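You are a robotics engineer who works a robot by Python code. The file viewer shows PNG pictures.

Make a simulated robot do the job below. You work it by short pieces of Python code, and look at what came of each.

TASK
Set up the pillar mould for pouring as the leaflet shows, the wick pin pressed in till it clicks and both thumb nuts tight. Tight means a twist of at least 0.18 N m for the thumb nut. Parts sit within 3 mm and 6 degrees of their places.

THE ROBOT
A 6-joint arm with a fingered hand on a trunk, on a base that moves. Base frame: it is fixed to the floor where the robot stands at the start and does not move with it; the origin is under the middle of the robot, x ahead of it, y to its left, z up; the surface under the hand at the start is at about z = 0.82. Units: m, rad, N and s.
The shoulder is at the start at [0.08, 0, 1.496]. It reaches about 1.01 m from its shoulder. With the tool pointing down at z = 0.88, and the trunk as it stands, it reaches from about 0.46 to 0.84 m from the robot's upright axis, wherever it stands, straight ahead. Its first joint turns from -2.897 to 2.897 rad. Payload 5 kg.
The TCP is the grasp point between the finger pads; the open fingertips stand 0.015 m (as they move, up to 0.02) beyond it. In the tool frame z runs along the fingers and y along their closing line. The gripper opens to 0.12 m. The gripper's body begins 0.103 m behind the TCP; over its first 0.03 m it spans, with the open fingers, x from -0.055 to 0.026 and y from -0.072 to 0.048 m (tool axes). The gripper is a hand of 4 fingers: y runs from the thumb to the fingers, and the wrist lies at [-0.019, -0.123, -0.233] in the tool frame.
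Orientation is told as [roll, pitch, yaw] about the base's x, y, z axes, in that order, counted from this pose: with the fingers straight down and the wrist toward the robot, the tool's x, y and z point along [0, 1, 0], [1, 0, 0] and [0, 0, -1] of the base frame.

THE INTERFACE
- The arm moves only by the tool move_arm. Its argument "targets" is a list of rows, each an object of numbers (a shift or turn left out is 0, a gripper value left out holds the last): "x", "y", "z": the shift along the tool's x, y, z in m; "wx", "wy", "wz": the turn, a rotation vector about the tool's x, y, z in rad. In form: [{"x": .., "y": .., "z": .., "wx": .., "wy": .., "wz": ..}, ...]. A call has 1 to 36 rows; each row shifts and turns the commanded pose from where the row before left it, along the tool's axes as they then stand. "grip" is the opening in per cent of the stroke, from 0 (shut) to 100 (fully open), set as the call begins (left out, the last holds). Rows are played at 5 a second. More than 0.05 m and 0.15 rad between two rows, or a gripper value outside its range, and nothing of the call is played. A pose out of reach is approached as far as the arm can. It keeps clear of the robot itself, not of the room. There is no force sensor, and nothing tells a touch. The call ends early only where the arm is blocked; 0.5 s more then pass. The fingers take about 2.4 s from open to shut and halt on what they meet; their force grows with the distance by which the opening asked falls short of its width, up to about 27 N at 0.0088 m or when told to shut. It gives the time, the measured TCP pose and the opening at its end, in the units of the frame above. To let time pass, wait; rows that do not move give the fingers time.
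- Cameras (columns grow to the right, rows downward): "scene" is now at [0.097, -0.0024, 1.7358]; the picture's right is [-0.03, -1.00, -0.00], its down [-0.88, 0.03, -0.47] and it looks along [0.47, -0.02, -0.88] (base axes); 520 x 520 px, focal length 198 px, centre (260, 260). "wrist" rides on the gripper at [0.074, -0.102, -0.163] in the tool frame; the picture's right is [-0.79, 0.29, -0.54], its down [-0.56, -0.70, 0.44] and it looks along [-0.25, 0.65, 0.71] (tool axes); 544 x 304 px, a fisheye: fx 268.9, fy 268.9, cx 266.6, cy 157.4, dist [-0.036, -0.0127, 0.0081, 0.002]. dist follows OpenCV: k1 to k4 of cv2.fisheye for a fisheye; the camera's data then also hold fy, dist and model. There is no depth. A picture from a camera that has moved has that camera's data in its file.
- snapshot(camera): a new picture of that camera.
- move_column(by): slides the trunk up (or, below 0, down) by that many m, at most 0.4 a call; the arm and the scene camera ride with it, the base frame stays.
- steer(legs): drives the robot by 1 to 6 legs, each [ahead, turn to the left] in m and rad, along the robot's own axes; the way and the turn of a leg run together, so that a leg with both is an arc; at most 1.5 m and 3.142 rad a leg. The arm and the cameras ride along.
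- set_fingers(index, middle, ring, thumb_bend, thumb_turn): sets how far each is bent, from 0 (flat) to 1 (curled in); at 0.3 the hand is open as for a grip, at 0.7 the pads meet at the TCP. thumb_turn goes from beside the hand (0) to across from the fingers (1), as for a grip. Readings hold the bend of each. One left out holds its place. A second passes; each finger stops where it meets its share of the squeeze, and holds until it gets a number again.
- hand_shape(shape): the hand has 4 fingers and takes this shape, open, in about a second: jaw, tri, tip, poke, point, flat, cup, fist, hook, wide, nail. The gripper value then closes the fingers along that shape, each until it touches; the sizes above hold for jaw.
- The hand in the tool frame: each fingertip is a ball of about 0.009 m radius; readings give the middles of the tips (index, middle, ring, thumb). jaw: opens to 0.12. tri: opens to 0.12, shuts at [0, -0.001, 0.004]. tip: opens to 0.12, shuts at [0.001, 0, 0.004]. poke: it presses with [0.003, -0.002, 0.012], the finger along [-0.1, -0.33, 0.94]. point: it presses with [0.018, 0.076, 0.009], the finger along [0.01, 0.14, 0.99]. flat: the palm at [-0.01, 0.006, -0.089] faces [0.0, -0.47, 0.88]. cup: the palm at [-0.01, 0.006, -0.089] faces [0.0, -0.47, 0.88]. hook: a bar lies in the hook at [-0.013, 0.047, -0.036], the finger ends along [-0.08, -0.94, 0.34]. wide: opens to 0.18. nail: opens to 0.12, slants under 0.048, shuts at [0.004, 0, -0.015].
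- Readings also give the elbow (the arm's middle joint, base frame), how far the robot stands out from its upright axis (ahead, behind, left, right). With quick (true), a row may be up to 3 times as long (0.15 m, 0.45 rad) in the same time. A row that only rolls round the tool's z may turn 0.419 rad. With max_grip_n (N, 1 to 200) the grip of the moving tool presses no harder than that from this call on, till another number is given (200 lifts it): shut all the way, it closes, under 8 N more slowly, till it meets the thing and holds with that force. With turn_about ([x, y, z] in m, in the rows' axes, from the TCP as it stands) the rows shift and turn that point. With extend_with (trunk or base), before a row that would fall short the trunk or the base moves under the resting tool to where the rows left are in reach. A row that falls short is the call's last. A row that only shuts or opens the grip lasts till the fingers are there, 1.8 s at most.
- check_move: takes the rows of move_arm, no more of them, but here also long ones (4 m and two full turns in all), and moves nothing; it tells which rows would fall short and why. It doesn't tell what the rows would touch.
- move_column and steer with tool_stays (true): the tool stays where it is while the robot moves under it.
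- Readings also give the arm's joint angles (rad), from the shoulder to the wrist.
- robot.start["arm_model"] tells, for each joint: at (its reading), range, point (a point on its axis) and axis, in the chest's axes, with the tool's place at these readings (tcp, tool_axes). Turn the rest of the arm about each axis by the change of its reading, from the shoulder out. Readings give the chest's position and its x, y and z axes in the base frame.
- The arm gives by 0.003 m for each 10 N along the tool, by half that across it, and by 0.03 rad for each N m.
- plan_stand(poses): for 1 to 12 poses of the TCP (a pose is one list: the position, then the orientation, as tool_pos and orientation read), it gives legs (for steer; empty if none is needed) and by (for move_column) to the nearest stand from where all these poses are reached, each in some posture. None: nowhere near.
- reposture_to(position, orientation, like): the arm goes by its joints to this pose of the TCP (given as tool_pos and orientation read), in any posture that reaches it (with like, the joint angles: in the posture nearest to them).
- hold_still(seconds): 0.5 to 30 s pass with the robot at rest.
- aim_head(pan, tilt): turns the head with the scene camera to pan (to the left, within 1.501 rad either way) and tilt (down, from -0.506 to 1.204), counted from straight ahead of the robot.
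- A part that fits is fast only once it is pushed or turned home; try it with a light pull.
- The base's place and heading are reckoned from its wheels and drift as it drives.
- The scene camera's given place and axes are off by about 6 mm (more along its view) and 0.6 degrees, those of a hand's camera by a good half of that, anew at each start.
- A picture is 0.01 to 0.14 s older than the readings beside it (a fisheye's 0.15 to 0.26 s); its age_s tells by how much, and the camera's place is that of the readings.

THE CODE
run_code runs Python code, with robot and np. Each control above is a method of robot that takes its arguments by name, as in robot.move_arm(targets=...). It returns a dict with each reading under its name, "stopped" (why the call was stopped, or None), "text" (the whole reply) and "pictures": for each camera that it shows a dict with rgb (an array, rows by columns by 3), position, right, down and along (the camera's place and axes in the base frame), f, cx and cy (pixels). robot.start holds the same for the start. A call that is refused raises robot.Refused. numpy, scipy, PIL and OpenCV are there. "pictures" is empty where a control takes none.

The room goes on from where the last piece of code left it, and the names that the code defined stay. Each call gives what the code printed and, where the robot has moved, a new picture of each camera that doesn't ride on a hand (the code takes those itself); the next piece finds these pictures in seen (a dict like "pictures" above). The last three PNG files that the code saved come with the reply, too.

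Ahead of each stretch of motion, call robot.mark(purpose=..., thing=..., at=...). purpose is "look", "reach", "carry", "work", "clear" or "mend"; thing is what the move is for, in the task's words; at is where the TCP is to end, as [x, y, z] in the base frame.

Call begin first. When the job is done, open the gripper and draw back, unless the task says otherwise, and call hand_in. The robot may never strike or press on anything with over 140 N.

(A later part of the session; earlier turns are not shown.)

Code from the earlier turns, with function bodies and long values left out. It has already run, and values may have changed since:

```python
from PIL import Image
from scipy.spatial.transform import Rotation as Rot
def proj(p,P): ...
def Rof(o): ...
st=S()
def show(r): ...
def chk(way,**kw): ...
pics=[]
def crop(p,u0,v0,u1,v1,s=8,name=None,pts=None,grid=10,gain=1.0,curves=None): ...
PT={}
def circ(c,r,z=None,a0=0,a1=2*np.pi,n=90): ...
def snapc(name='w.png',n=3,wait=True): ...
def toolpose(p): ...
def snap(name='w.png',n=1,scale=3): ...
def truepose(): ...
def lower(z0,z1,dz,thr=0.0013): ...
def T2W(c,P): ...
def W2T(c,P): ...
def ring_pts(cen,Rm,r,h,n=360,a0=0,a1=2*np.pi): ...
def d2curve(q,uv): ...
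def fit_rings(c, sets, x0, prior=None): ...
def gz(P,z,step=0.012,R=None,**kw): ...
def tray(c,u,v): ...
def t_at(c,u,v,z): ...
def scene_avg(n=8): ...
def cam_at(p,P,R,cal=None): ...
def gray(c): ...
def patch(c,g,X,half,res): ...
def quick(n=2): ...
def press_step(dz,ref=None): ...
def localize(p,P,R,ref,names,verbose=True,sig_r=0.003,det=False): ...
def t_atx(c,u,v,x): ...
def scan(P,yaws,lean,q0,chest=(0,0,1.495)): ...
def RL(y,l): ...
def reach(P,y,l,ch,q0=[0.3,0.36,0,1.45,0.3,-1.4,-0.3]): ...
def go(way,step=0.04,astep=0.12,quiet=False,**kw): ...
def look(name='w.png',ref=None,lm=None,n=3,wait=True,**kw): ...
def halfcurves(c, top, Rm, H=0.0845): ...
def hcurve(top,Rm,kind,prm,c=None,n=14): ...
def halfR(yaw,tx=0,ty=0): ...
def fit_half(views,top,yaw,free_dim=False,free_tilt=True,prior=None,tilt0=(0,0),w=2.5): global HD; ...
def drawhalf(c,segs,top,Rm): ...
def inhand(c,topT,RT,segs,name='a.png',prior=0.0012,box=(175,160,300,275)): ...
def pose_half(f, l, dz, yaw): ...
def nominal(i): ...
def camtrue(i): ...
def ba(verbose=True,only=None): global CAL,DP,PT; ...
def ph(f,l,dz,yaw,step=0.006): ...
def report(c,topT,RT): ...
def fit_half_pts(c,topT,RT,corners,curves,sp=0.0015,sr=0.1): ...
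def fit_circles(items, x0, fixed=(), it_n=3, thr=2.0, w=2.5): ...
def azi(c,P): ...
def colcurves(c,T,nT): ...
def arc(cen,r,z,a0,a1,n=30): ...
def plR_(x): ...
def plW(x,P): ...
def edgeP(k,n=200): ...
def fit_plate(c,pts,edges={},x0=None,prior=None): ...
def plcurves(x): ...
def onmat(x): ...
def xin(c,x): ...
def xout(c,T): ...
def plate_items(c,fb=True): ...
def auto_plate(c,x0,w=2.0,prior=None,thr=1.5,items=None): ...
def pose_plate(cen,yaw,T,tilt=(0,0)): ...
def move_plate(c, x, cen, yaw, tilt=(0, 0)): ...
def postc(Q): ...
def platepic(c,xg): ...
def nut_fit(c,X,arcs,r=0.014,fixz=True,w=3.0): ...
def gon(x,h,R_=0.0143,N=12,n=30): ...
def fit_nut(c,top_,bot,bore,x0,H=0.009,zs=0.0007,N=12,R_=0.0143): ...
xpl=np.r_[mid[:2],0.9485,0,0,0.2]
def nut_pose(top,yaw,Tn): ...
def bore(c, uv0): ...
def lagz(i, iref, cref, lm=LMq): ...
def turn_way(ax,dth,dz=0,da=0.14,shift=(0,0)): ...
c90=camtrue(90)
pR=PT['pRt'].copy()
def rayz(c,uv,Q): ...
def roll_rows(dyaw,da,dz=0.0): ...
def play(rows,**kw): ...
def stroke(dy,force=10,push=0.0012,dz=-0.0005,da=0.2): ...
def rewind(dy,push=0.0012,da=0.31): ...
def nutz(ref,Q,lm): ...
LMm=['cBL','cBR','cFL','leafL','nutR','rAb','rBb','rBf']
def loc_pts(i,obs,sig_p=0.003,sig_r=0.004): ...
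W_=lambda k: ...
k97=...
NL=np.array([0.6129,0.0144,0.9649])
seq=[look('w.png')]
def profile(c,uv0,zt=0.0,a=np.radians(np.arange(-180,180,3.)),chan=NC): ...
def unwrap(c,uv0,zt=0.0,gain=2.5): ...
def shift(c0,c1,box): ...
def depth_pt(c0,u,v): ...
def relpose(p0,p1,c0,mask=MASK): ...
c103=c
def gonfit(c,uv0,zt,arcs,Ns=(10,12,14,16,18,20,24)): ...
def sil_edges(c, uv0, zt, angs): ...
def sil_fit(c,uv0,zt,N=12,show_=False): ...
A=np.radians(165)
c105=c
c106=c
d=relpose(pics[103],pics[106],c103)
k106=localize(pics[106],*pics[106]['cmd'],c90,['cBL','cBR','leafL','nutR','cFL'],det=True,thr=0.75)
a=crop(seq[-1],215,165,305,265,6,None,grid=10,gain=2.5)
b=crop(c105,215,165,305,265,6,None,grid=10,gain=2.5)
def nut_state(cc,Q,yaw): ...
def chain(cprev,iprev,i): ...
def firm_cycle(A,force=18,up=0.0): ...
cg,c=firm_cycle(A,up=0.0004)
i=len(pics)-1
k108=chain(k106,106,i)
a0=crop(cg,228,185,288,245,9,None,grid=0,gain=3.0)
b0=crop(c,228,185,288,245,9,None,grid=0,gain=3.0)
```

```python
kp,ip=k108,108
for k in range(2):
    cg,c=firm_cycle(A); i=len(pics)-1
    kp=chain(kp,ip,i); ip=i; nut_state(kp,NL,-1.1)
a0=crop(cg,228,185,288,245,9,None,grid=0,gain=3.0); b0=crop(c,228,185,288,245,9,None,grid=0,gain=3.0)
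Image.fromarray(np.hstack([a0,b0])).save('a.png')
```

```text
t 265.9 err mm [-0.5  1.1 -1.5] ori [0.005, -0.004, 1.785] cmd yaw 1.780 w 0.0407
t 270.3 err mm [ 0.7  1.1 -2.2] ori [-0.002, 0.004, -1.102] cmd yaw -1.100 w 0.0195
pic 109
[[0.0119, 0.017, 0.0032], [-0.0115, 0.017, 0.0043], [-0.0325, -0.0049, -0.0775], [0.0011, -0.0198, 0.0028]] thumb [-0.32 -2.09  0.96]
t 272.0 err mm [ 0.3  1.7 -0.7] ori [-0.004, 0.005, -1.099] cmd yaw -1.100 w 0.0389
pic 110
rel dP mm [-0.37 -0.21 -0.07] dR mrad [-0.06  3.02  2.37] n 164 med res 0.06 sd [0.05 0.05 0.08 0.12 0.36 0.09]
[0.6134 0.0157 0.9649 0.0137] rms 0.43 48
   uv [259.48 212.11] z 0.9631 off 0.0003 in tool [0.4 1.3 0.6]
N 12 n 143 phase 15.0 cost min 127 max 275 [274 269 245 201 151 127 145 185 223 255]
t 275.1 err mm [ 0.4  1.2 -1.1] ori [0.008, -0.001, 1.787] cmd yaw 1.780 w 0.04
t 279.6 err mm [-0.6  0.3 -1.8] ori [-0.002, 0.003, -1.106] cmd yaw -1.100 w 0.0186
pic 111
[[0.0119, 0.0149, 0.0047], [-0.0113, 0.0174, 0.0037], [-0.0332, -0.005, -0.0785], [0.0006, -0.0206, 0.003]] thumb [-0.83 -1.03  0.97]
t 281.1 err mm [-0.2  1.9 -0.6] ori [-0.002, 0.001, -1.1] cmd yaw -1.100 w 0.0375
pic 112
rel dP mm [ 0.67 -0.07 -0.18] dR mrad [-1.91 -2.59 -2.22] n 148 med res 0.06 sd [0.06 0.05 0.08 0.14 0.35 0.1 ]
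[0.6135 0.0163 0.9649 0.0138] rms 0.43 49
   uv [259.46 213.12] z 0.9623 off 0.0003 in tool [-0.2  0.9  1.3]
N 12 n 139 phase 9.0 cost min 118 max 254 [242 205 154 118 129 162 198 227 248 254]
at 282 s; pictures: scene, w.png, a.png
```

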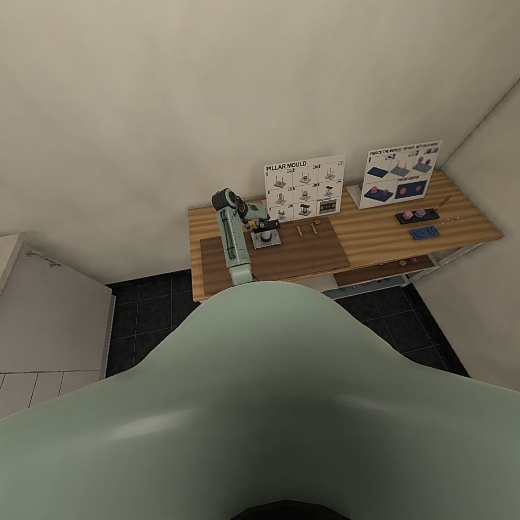

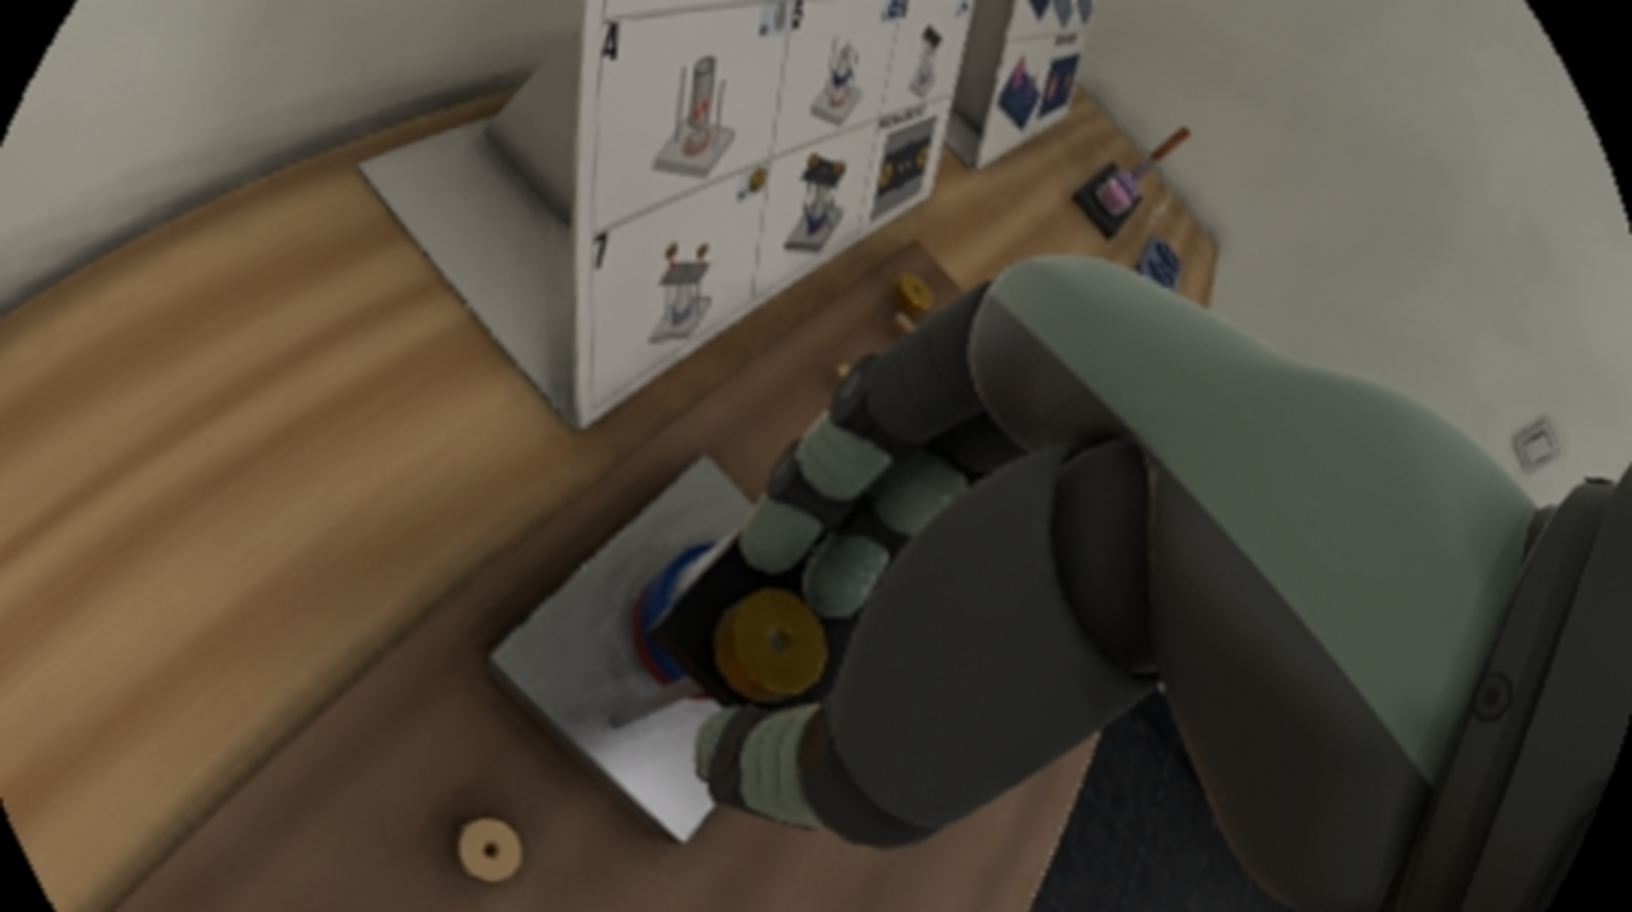

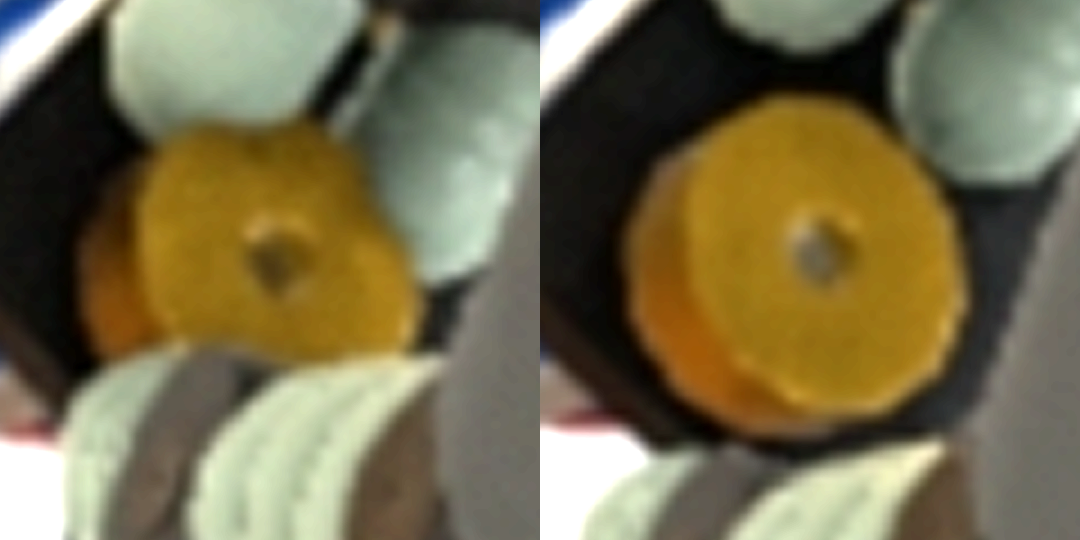

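```python
k110=chain(k108,108,110); k112=kp; k103=chain(k106,106,103)
ims=[crop(cc,205,170,255,240,6,None,grid=10,gain=3.0,curves=[plW(xpl,edgeP(k,40)) for k in ('B','Lf')]) for cc in (k103,k106,k108,k110,k112)]
ims2=[crop(cc,205,170,255,240,6,None,grid=0,gain=3.0) for cc in (k103,k106,k108,k110,k112)]
Image.fromarray(np.vstack([np.hstack(ims),np.hstack(ims2)])).save('a.png')
print([np.round(cc['tool_pos'],4) for cc in (k103,k106,k108,k110,k112)], st.p)
```

```text
rel dP mm [-0.37 -0.21 -0.07] dR mrad [-0.06  3.02  2.37] n 164 med res 0.06 sd [0.05 0.05 0.08 0.12 0.36 0.09]
rel dP mm [ 1.28  0.4  -0.77] dR mrad [ 2.28 -4.34  0.79] n 155 med res 0.07 sd [0.05 0.06 0.09 0.14 0.37 0.11]
[array([0.6128, 0.0158, 0.963 ]), array([0.6115, 0.0154, 0.9638]), array([0.6124, 0.0156, 0.9638]), array([0.612 , 0.0153, 0.9638]), array([0.6127, 0.0153, 0.9636])] [0.6127 0.0146 0.9654]
at 282 s; pictures: a.png
```

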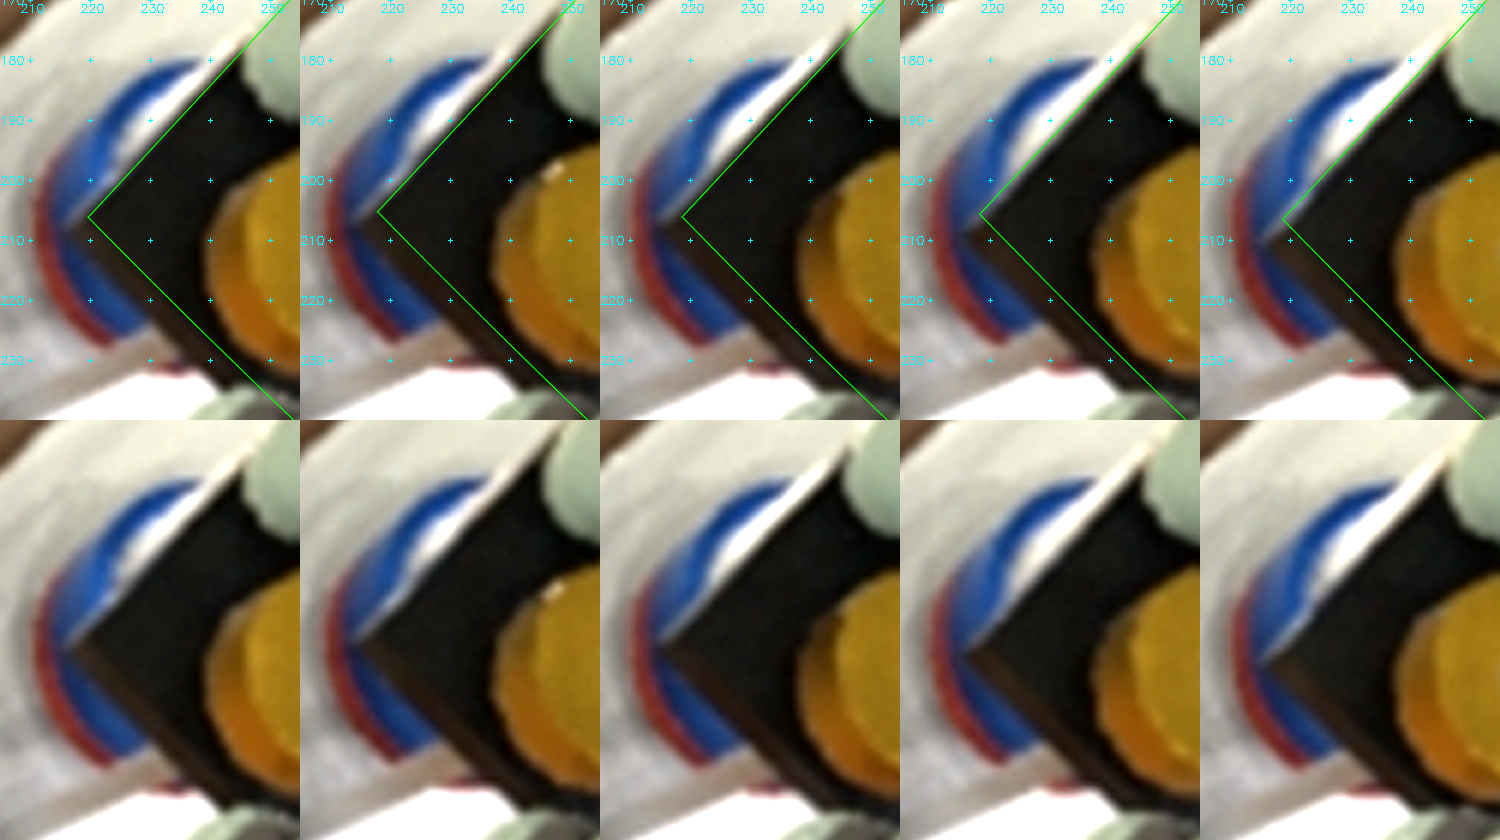

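```python
robot.mark(purpose='look',thing='top plate',at=[float(x) for x in st.p+[0,0,0.003]])
r=play(roll_rows(-0.5,0.25,dz=0.003))
c=look('w.png',n=5); k113=localize(pics[113],*pics[113]['cmd'],k97,LMm,det=True,thr=0.8)
a=crop(k97,205,95,295,240,6,None,grid=10,gain=2.6,curves=plcurves(xpl)); b=crop(k113,205,95,295,240,6,None,grid=10,gain=2.6,curves=plcurves(xpl))
Image.fromarray(np.hstack([a,b])).save('a.png')
```

```text
t 282.5 err mm [ 1.1  1.7 -2.7] ori [-0.002, 0.002, -1.599] cmd yaw -1.600 w 0.0377
pic 113
  loc n=8 dP mm [ 1.28  0.09 -1.48] dR [0.9 1.9 1.7] rms px 0.27 ['cBL', 'cBR', 'cFL', 'leafL', 'nutR', 'rAb', 'rBb', 'rBf']
at 283 s; pictures: scene, w.png, a.png
```

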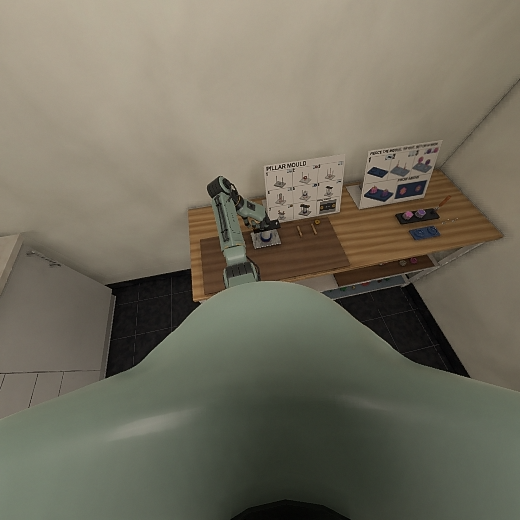

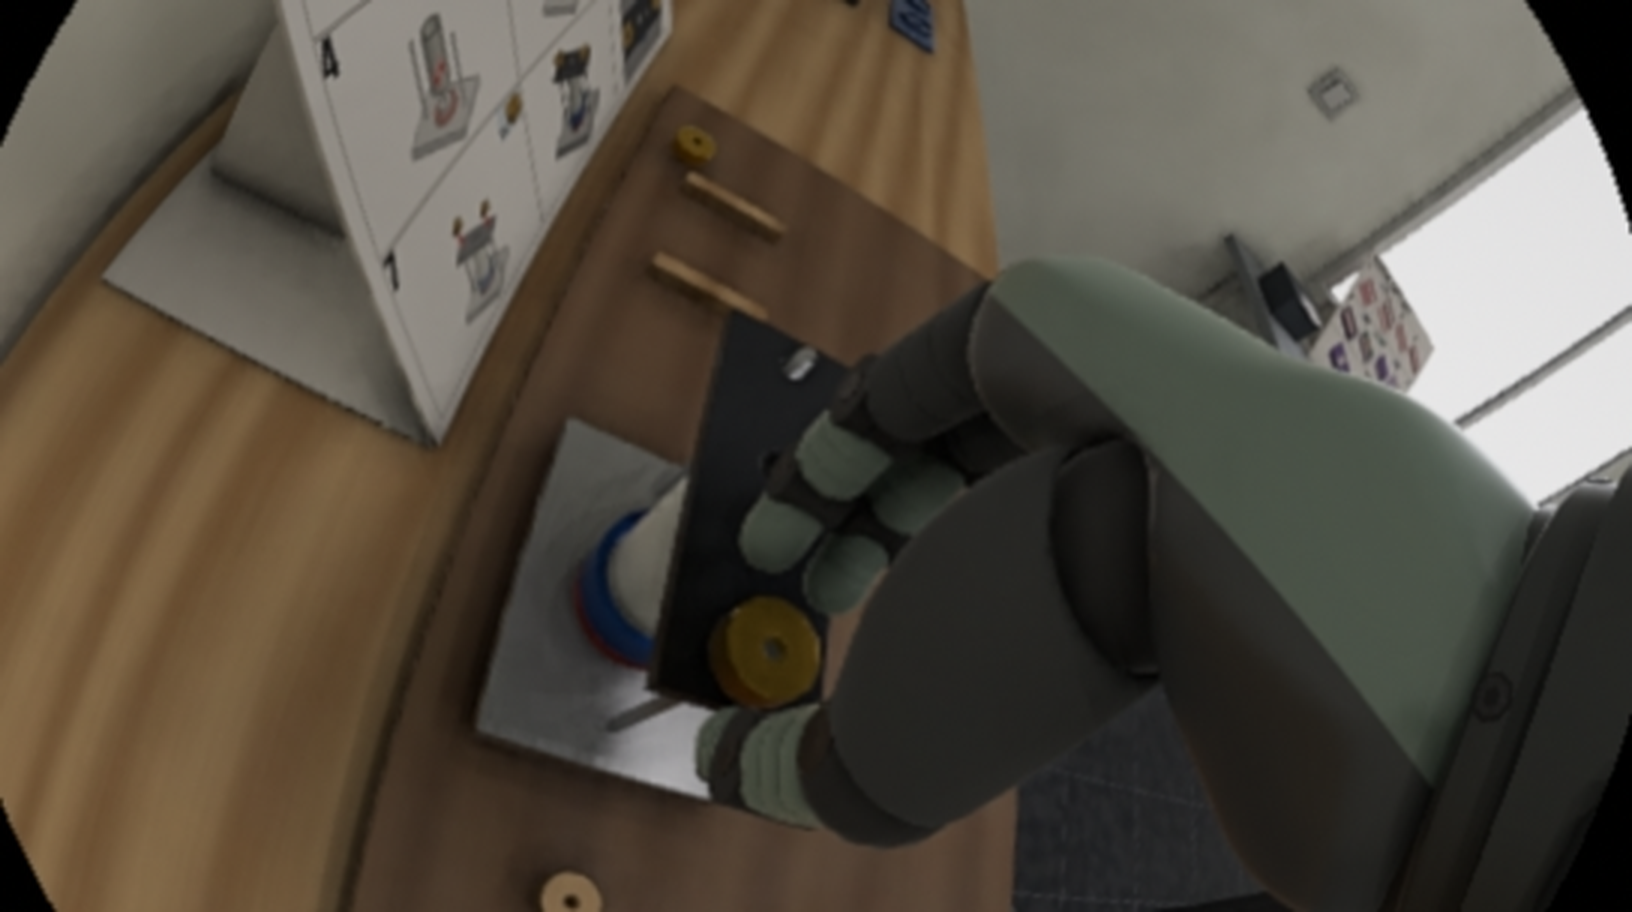

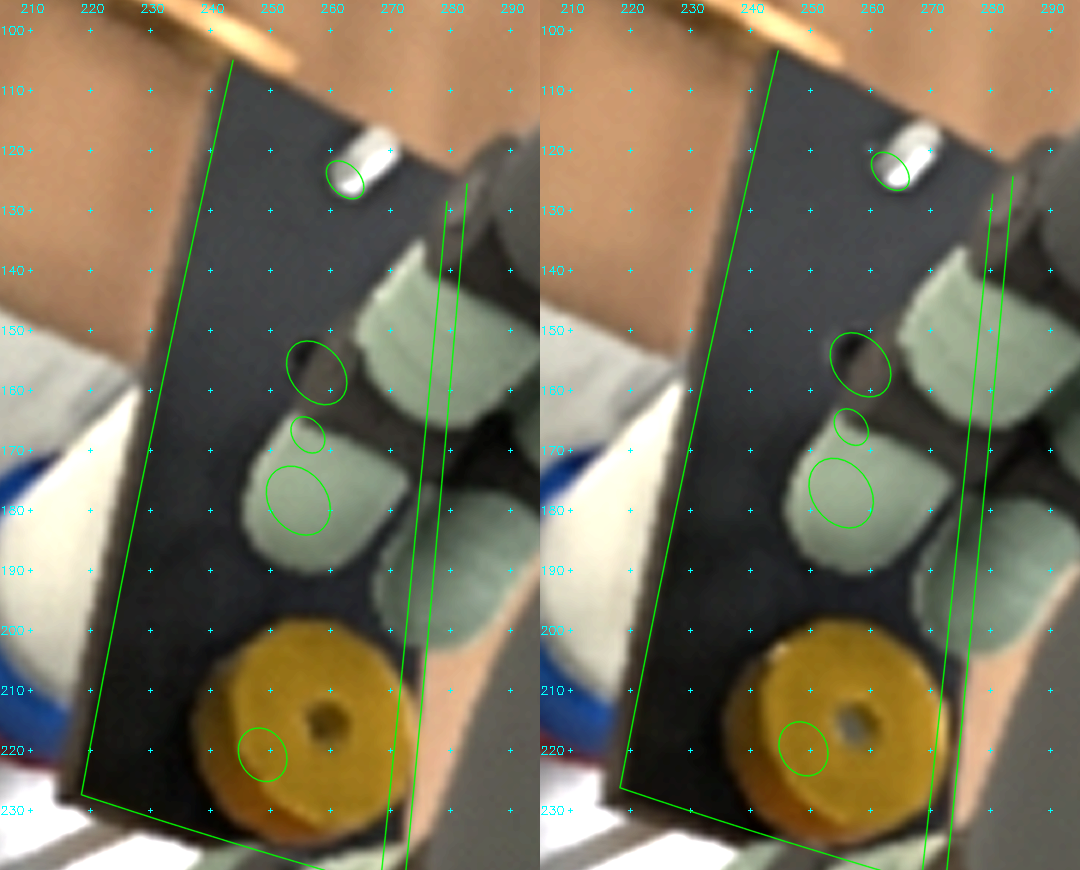

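```python
st.p=st.p+np.array([0.0005,0.0005,-0.0015])  # resync with the measured drift
nR=PT['nutR'].copy(); yr=0.1; Rr_=Rof([0,0,yr])
Gr=nR-Rr_@np.array([0,0.0,0]); Gr[2]=0.8486
way=[(np.r_[st.p[:2],0.995],Rof([0,0,-1.5]),0.03),((0.655,-0.14,1.0),Rof([0,0,-0.7])),(np.r_[Gr[:2],0.970],Rr_)]
chk(way+[(np.r_[Gr[:2],0.946],None)],step=0.04,astep=0.14)
print(reach(Gr,yr,0,np.array(st.r['chest position'])-[0,0,0.1]),reach(Gr,yr,0,np.array(st.r['chest position'])-[0,0,0.12]))
```

```text
every row is in reach
fingertips at the last pose, as now bent (base frame): [[0.75, -0.309, 0.94], [0.751, -0.331, 0.94], [0.718, -0.357, 1.01], [0.693, -0.326, 0.941]]
ok0.59/j3 ok0.67/j3
at 283 s; pictures: scene
```

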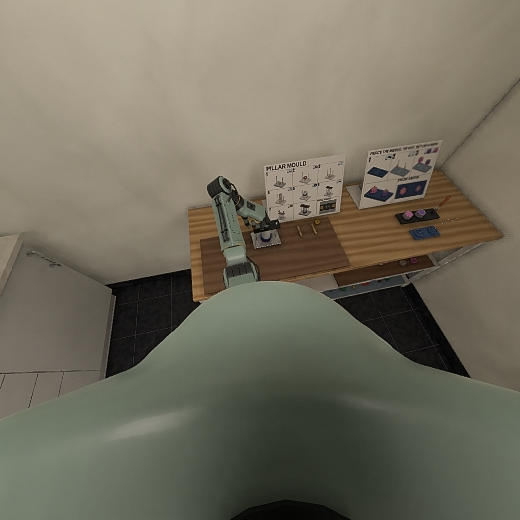

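```python
robot.mark(purpose='reach',thing='thumb nut',at=[float(x) for x in Gr])
r=go(way,step=0.04,astep=0.14,grip=36)
st.r=robot.move_column(by=-0.1); show(st.r); st.p=st.p-[0,0,0.1]
c=look('w.png'); c114=c
q=proj(c,nR).astype(int)
crop(c,q[0]-60,q[1]-60,q[0]+50,q[1]+50,9,'a.png',grid=10,gain=1.7,curves=[circ(nR,0.014),circ(nR,0.003)],pts=[T2W(c,t) for t in st.r['fingertips']]+[PT['rBb']]); print(st.r['fingertips'],st.r['tool_pos'],st.p)
```

```text
t 286.3 pos [0.7237, -0.3244, 0.97] ori [0.0, 0.009, 0.099] w 0.0399 stop None 
  q [0.55, 0.901, 0.0, 0.688, 0.417, -1.094, -0.745] bend [0.56, 0.55, 0.95, 0.57, 1.0] chest [-0.0591, 0.0004, 1.4577]
  err mm [ 1.4 -0.4  0. ] ang [-0.001  0.009 -0.001]
t 287.8 pos [0.7234, -0.3249, 0.8682] ori [0.001, 0.008, 0.099] w 0.0399 stop None 
  q [0.55, 0.899, 0.0, 0.7, 0.415, -1.103, -0.742] bend [0.56, 0.55, 0.95, 0.57, 1.0] chest [-0.0582, -0.0008, 1.3547]
pic 114
[[0.0113, 0.0306, 0.0055], [-0.0108, 0.0298, 0.0047], [-0.0332, -0.0075, -0.0657], [0.0003, -0.0318, 0.0035]] [0.7242, -0.3248, 0.8692] [ 0.72234211 -0.32398012  0.87      ]
at 288 s; pictures: scene, w.png, a.png
```

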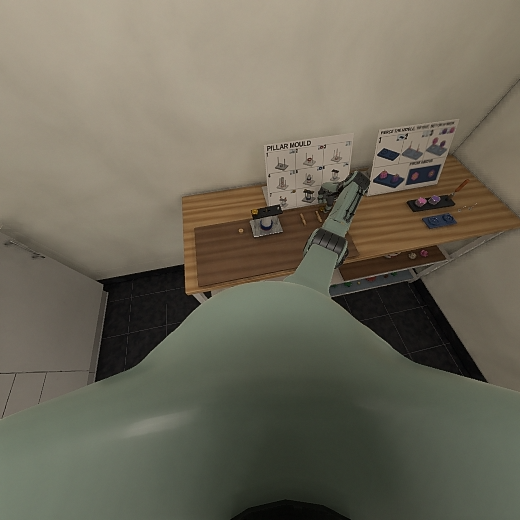

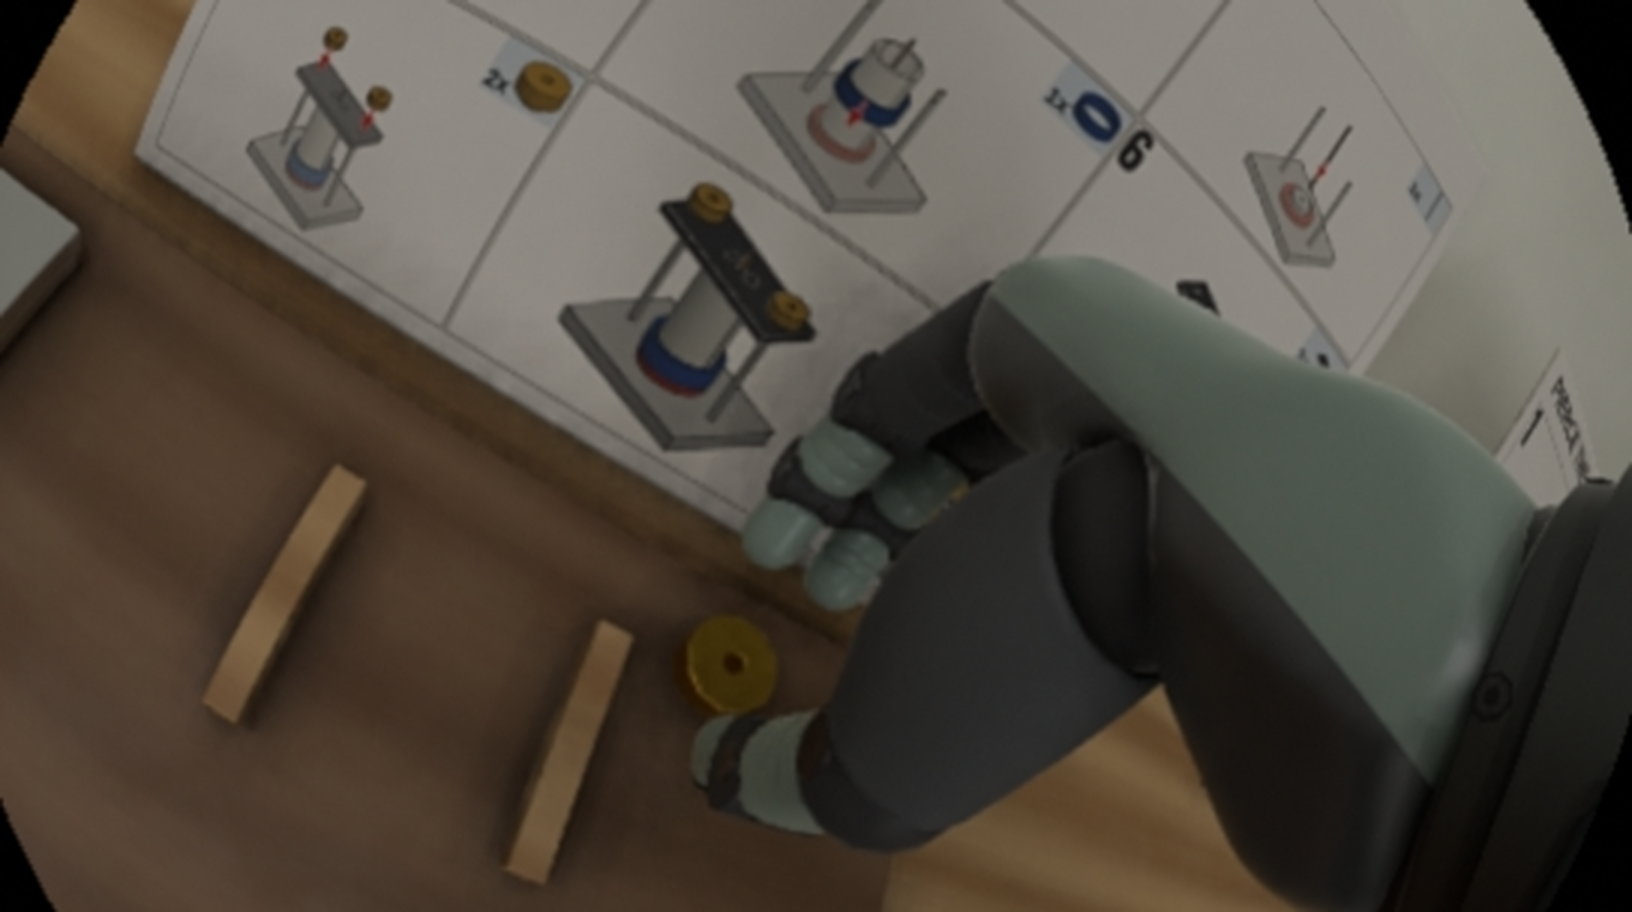

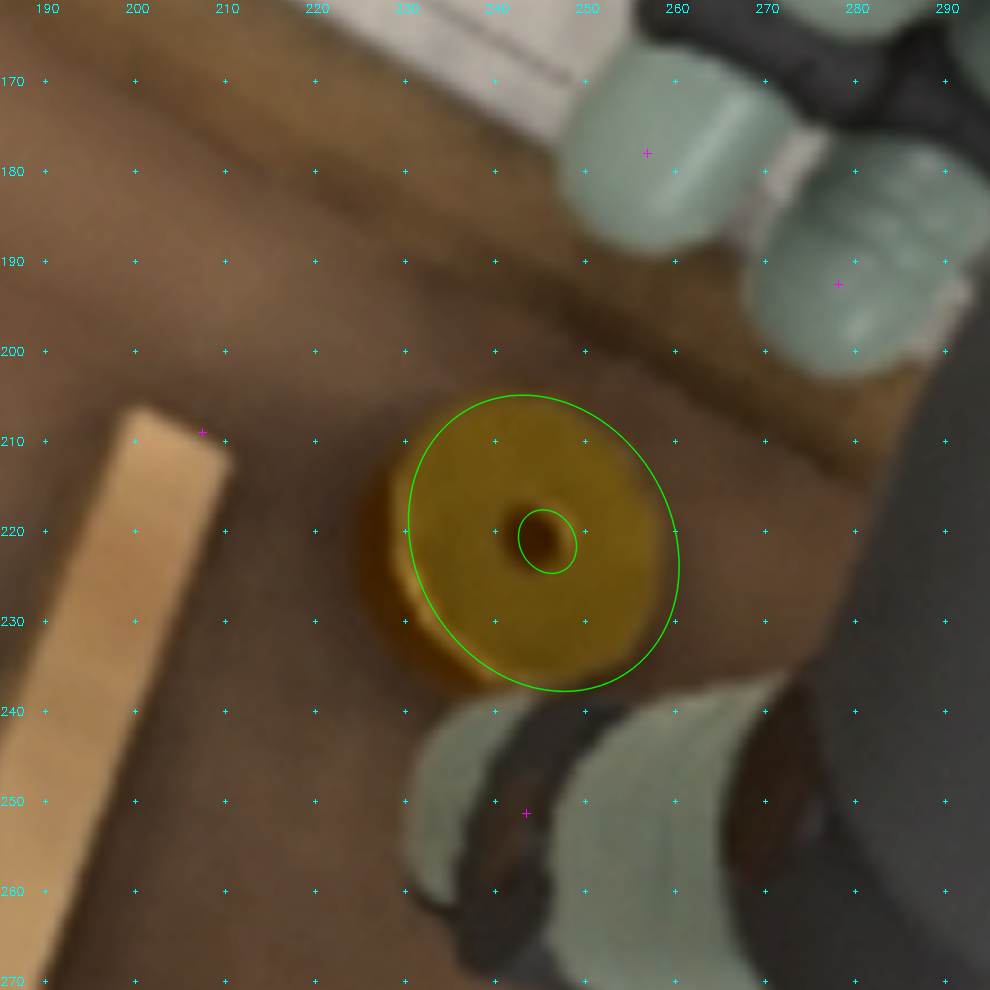

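```python
k114=loc_pts(114,[(PT['rAb'],(117.1,157.2)),(PT['rAf'],(73.7,237.3)),(PT['rBb'],(205.4,208.6)),(PT['rBf'],(174.6,291.3)),(PT['leafL'],(45.3,51.7)),(PT['cBR'],(27,77)),(nR,(243.9,220.6))])
x=nut_fit(k114,nR,[(yr-2.0,yr+2.3)]); ih=W2T(k114,x[:3]); print(np.round(ih*1e3,1))
x2=nut_fit(k114,nR,[(yr-2.0,yr+2.3)],r=0.01395,fixz=False); print(np.round(W2T(k114,x2[:3])*1e3,1))
```

```text
loc [ 0.27 -1.56  1.09 -0.07  4.65 -2.75] [ 0.3  0.2 -0.6 -0.2 -0.2 -0.1  0.6  0.3 -0.4  0.1  0.7 -0.2 -0.3 -0.1]
[ 0.7221 -0.3243  0.8481  0.0139] rms 0.35 52
[ 1.2 -0.3 23. ]
[ 0.7231 -0.3248  0.8465  0.014 ] rms 0.35 52
[ 0.6  0.6 24.6]
at 288 s; pictures: none, as the robot has not moved
```

```python
P=st.p+st.R@np.array([0.0006,-0.0001,0.0222])
r=go([(P+[0,0,0.009],None),(P,None,0.0045)])
st.r=robot.move_arm(targets=[{}],grip=0,max_grip_n=10); show(st.r)
c=look('w.png'); c115=c; b=bore(c,(259,212)); print(b,st.r['fingertips'])
k115=localize(pics[115],st.p,st.R,k114,['rAb','rAf','rBb','rBf','leafL'],det=True,thr=0.8); print(k115['tool_pos'], nR[2]-k115['tool_pos'][2])
crop(c,210,160,310,270,9,'a.png',grid=10,gain=1.9,pts=[T2W(c,t) for t in st.r['fingertips']]);
```

```text
t 289.3 pos [0.723, -0.3225, 0.8466] ori [0.001, 0.007, 0.099] w 0.0401 stop None 
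  q [0.546, 0.908, 0.0, 0.614, 0.431, -1.03, -0.775] bend [0.56, 0.56, 0.95, 0.57, 1.0] chest [-0.0583, 0.0008, 1.357]
  err mm [ 0.8  0.9 -1.2] ang [ 0.     0.007 -0.001]
t 290.2 pos [0.7225, -0.3235, 0.8477] ori [0.001, 0.008, 0.099] w 0.0239 stop None 
  q [0.548, 0.908, 0.0, 0.614, 0.431, -1.033, -0.773] bend [0.59, 0.63, 0.95, 0.63, 1.0] chest [-0.0595, 0.0002, 1.3564]
pic 115
[260.01575729 213.6520461 ] [[0.0118, 0.0226, 0.0043], [-0.0114, 0.0197, 0.005], [-0.0327, -0.0081, -0.0681], [0.0005, -0.0186, 0.0028]]
  loc n=4 dP mm [-0.02 -0.11  1.66] dR [-1.3  1.  -2.6] rms px 0.12 ['rAb', 'rAf', 'rBb', 'leafL']
[ 0.72215982 -0.32350782  0.84946227] -0.0013303883985481546
at 291 s; pictures: scene, w.png, a.png
```

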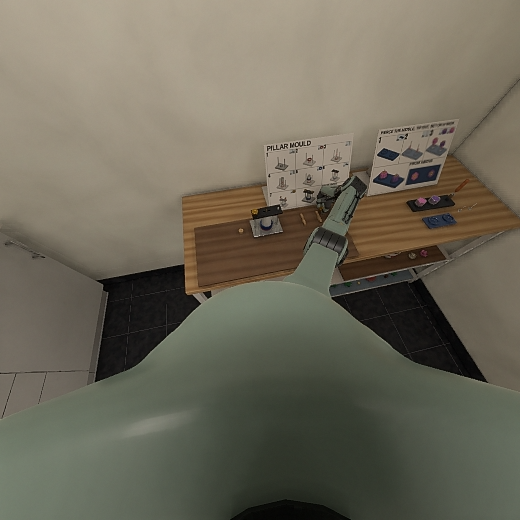

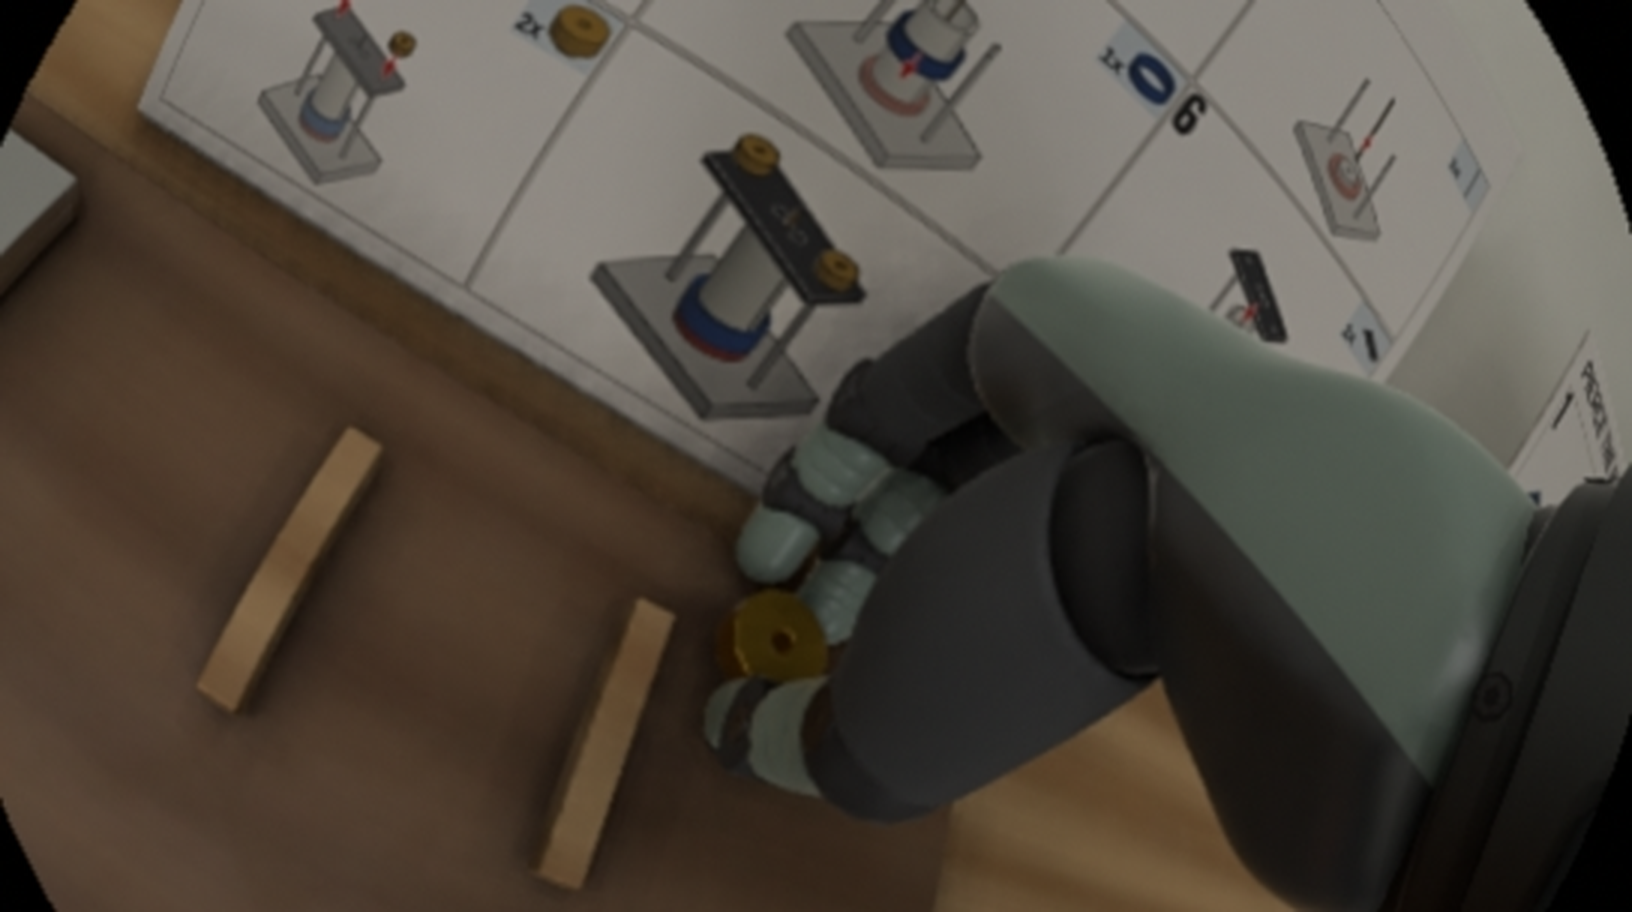

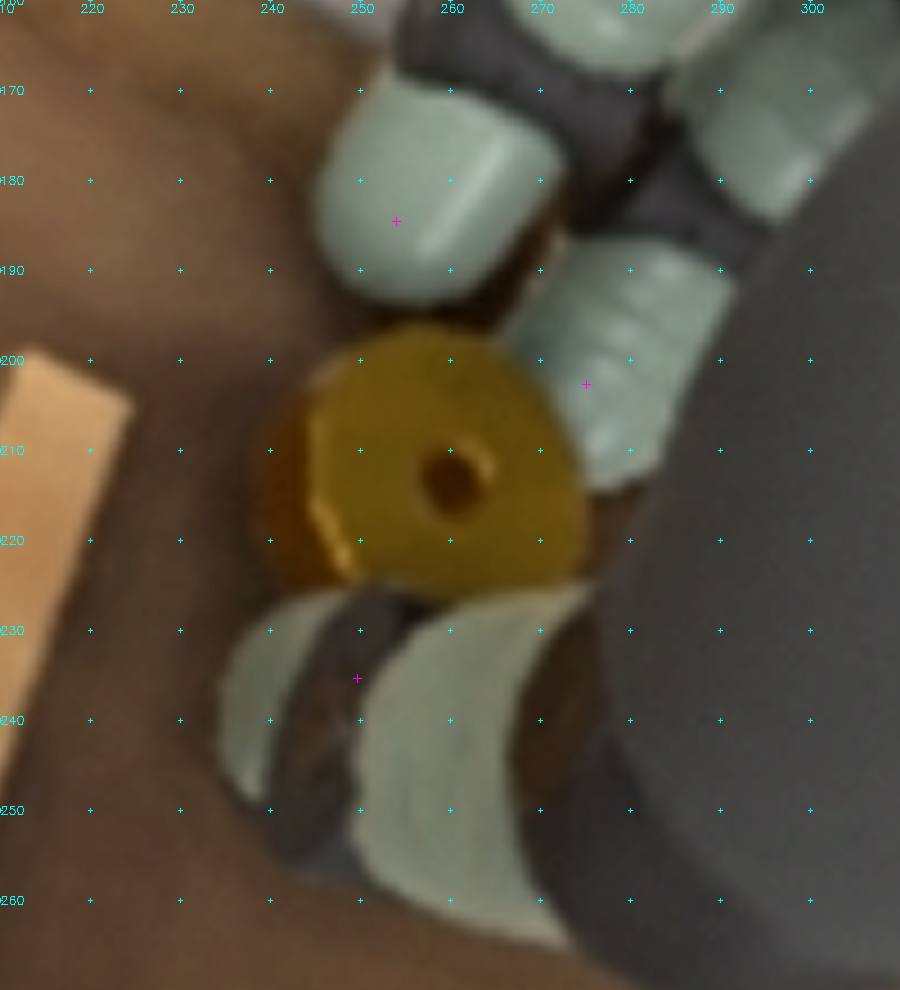

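```python
r=play([dict(z=-0.002),{},{}],grip=0,max_grip_n=10)
c=look('w.png'); c116=c; b=bore(c,(259,212)); print(b,st.r['fingertips'],st.r['bend'])
crop(c,210,160,310,270,9,'a.png',grid=10,gain=1.9,pts=[T2W(c,t) for t in st.r['fingertips']]);
```

```text
t 291.8 err mm [ 1.1 -0.  -1.3] ori [0.001, 0.008, 0.099] cmd yaw 0.100 w 0.0224
pic 116
[260.94641731 210.72094978] [[0.0111, 0.0211, 0.0049], [-0.0114, 0.0197, 0.005], [-0.0331, -0.0055, -0.0776], [0.0005, -0.0194, 0.0029]] [0.63, 0.63, 1.0, 0.63, 1.0]
at 292 s; pictures: scene, w.png, a.png
```

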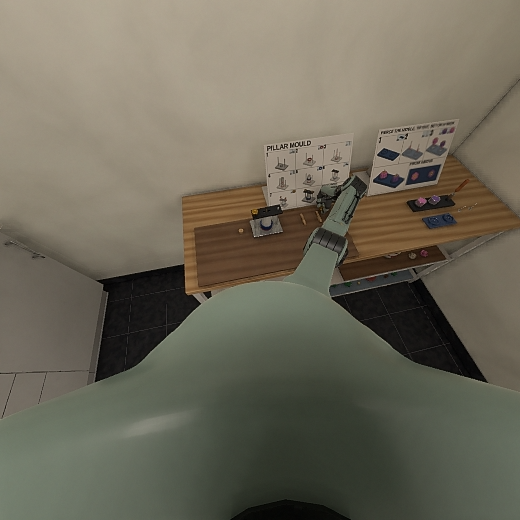

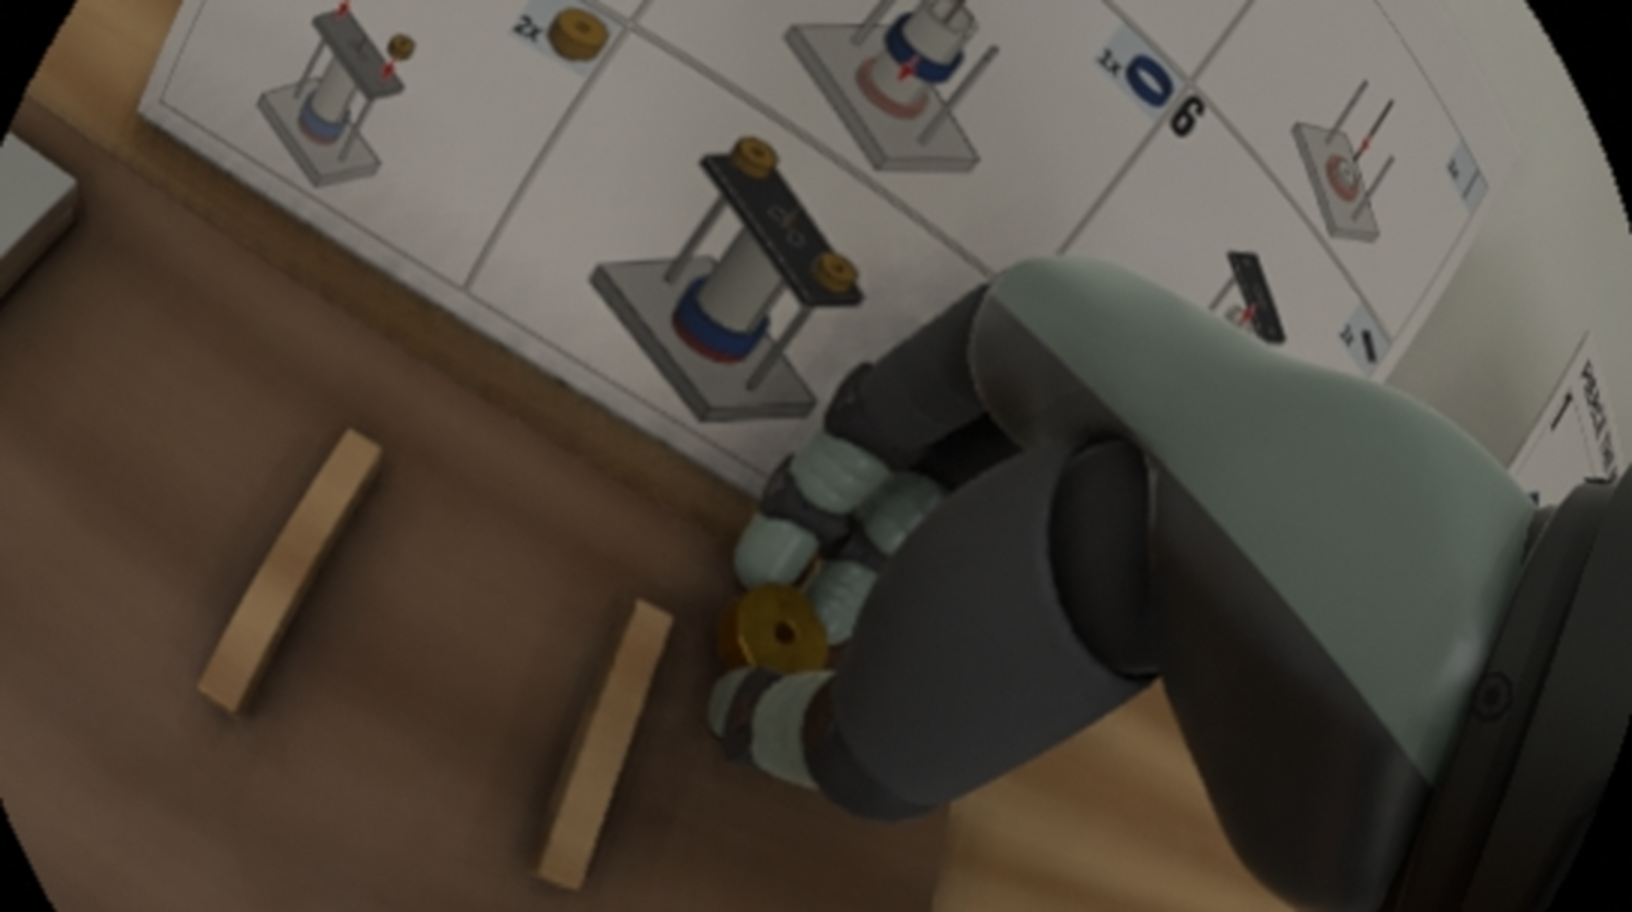

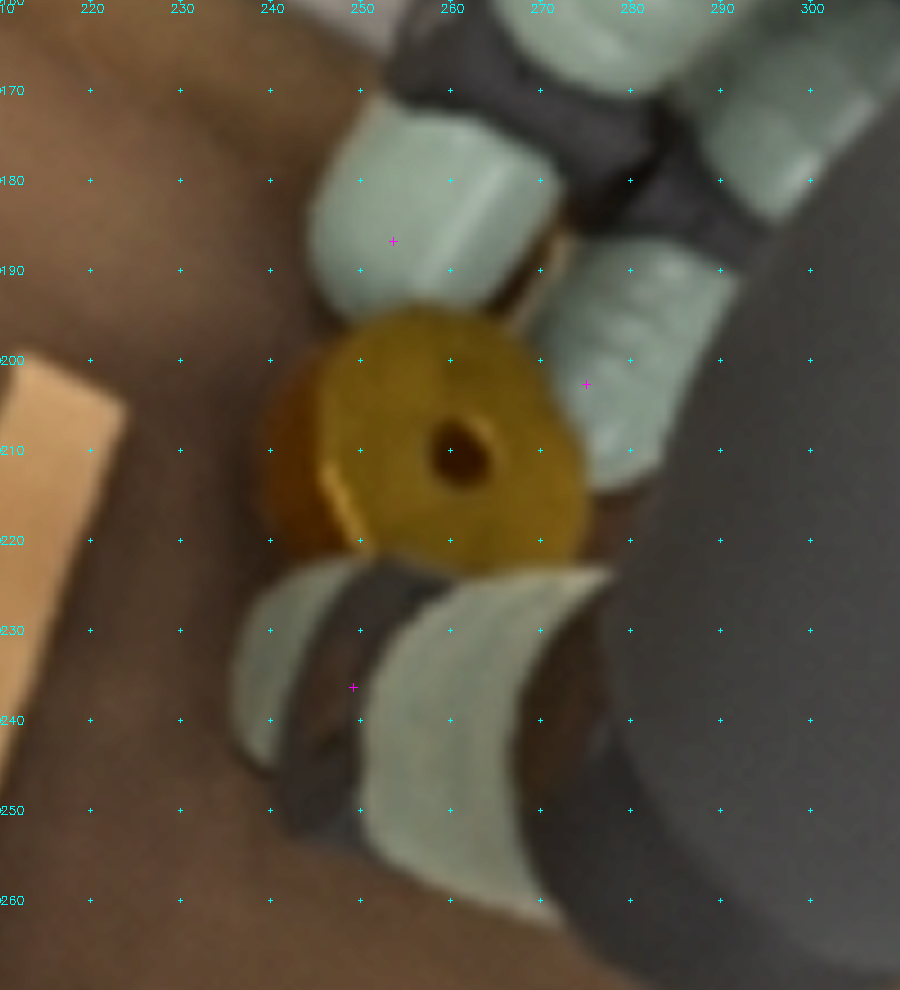

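```python
nT1=t_at(c116,260.9,210.8,0.0010); print(nT1)
y0=1.8; R=Rof([0,0,y0]); P=pR-R@nT1; P[2]=0.999; P[:2]+=[0.0005,0]
robot.mark(purpose='carry',thing='thumb nut',at=[float(P[0]),float(P[1]),0.968])
st.r=robot.move_column(by=0.1); show(st.r); st.p=st.p+[0,0,0.1]
r=go([((0.67,-0.23,0.99),Rof([0,0,0.7])),((0.642,-0.125,1.0),Rof([0,0,1.55])),(P,R,0.025)],step=0.04,astep=0.14)
c=look('w.png'); c117=c
X0=T2W(c,nT1)
crop(c,190,170,310,280,8,'a.png',grid=10,gain=1.9,curves=[circ(X0,0.014),circ(X0,0.003),circ(pR,0.003)]+plcurves(xpl)); print(st.r['fingertips'])
```

```text
[-0.0002323   0.00331622  0.001     ]
t 294.1 pos [0.723, -0.3227, 0.9474] ori [0.001, 0.008, 0.099] w 0.0228 stop None 
  q [0.548, 0.908, 0.0, 0.616, 0.431, -1.033, -0.773] bend [0.63, 0.63, 1.0, 0.63, 1.0] chest [-0.0576, -0.0002, 1.4563]
t 297.5 pos [0.6361, -0.0914, 0.9982] ori [0.008, 0.0, 1.806] w 0.0216 stop None 
  q [0.302, 0.944, 0.0, 0.686, 0.583, -1.939, -1.976] bend [0.63, 0.64, 1.0, 0.64, 1.0] chest [-0.0579, -0.0003, 1.4563]
  err mm [ 0.6 -0.5 -0.8] ang [-0.002  0.008  0.006]
pic 117
[[0.0105, 0.0209, 0.0029], [-0.0106, 0.0178, 0.0051], [-0.0339, -0.0048, -0.0783], [-0.0006, -0.0189, 0.0044]]
at 298 s; pictures: scene, w.png, a.png
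```

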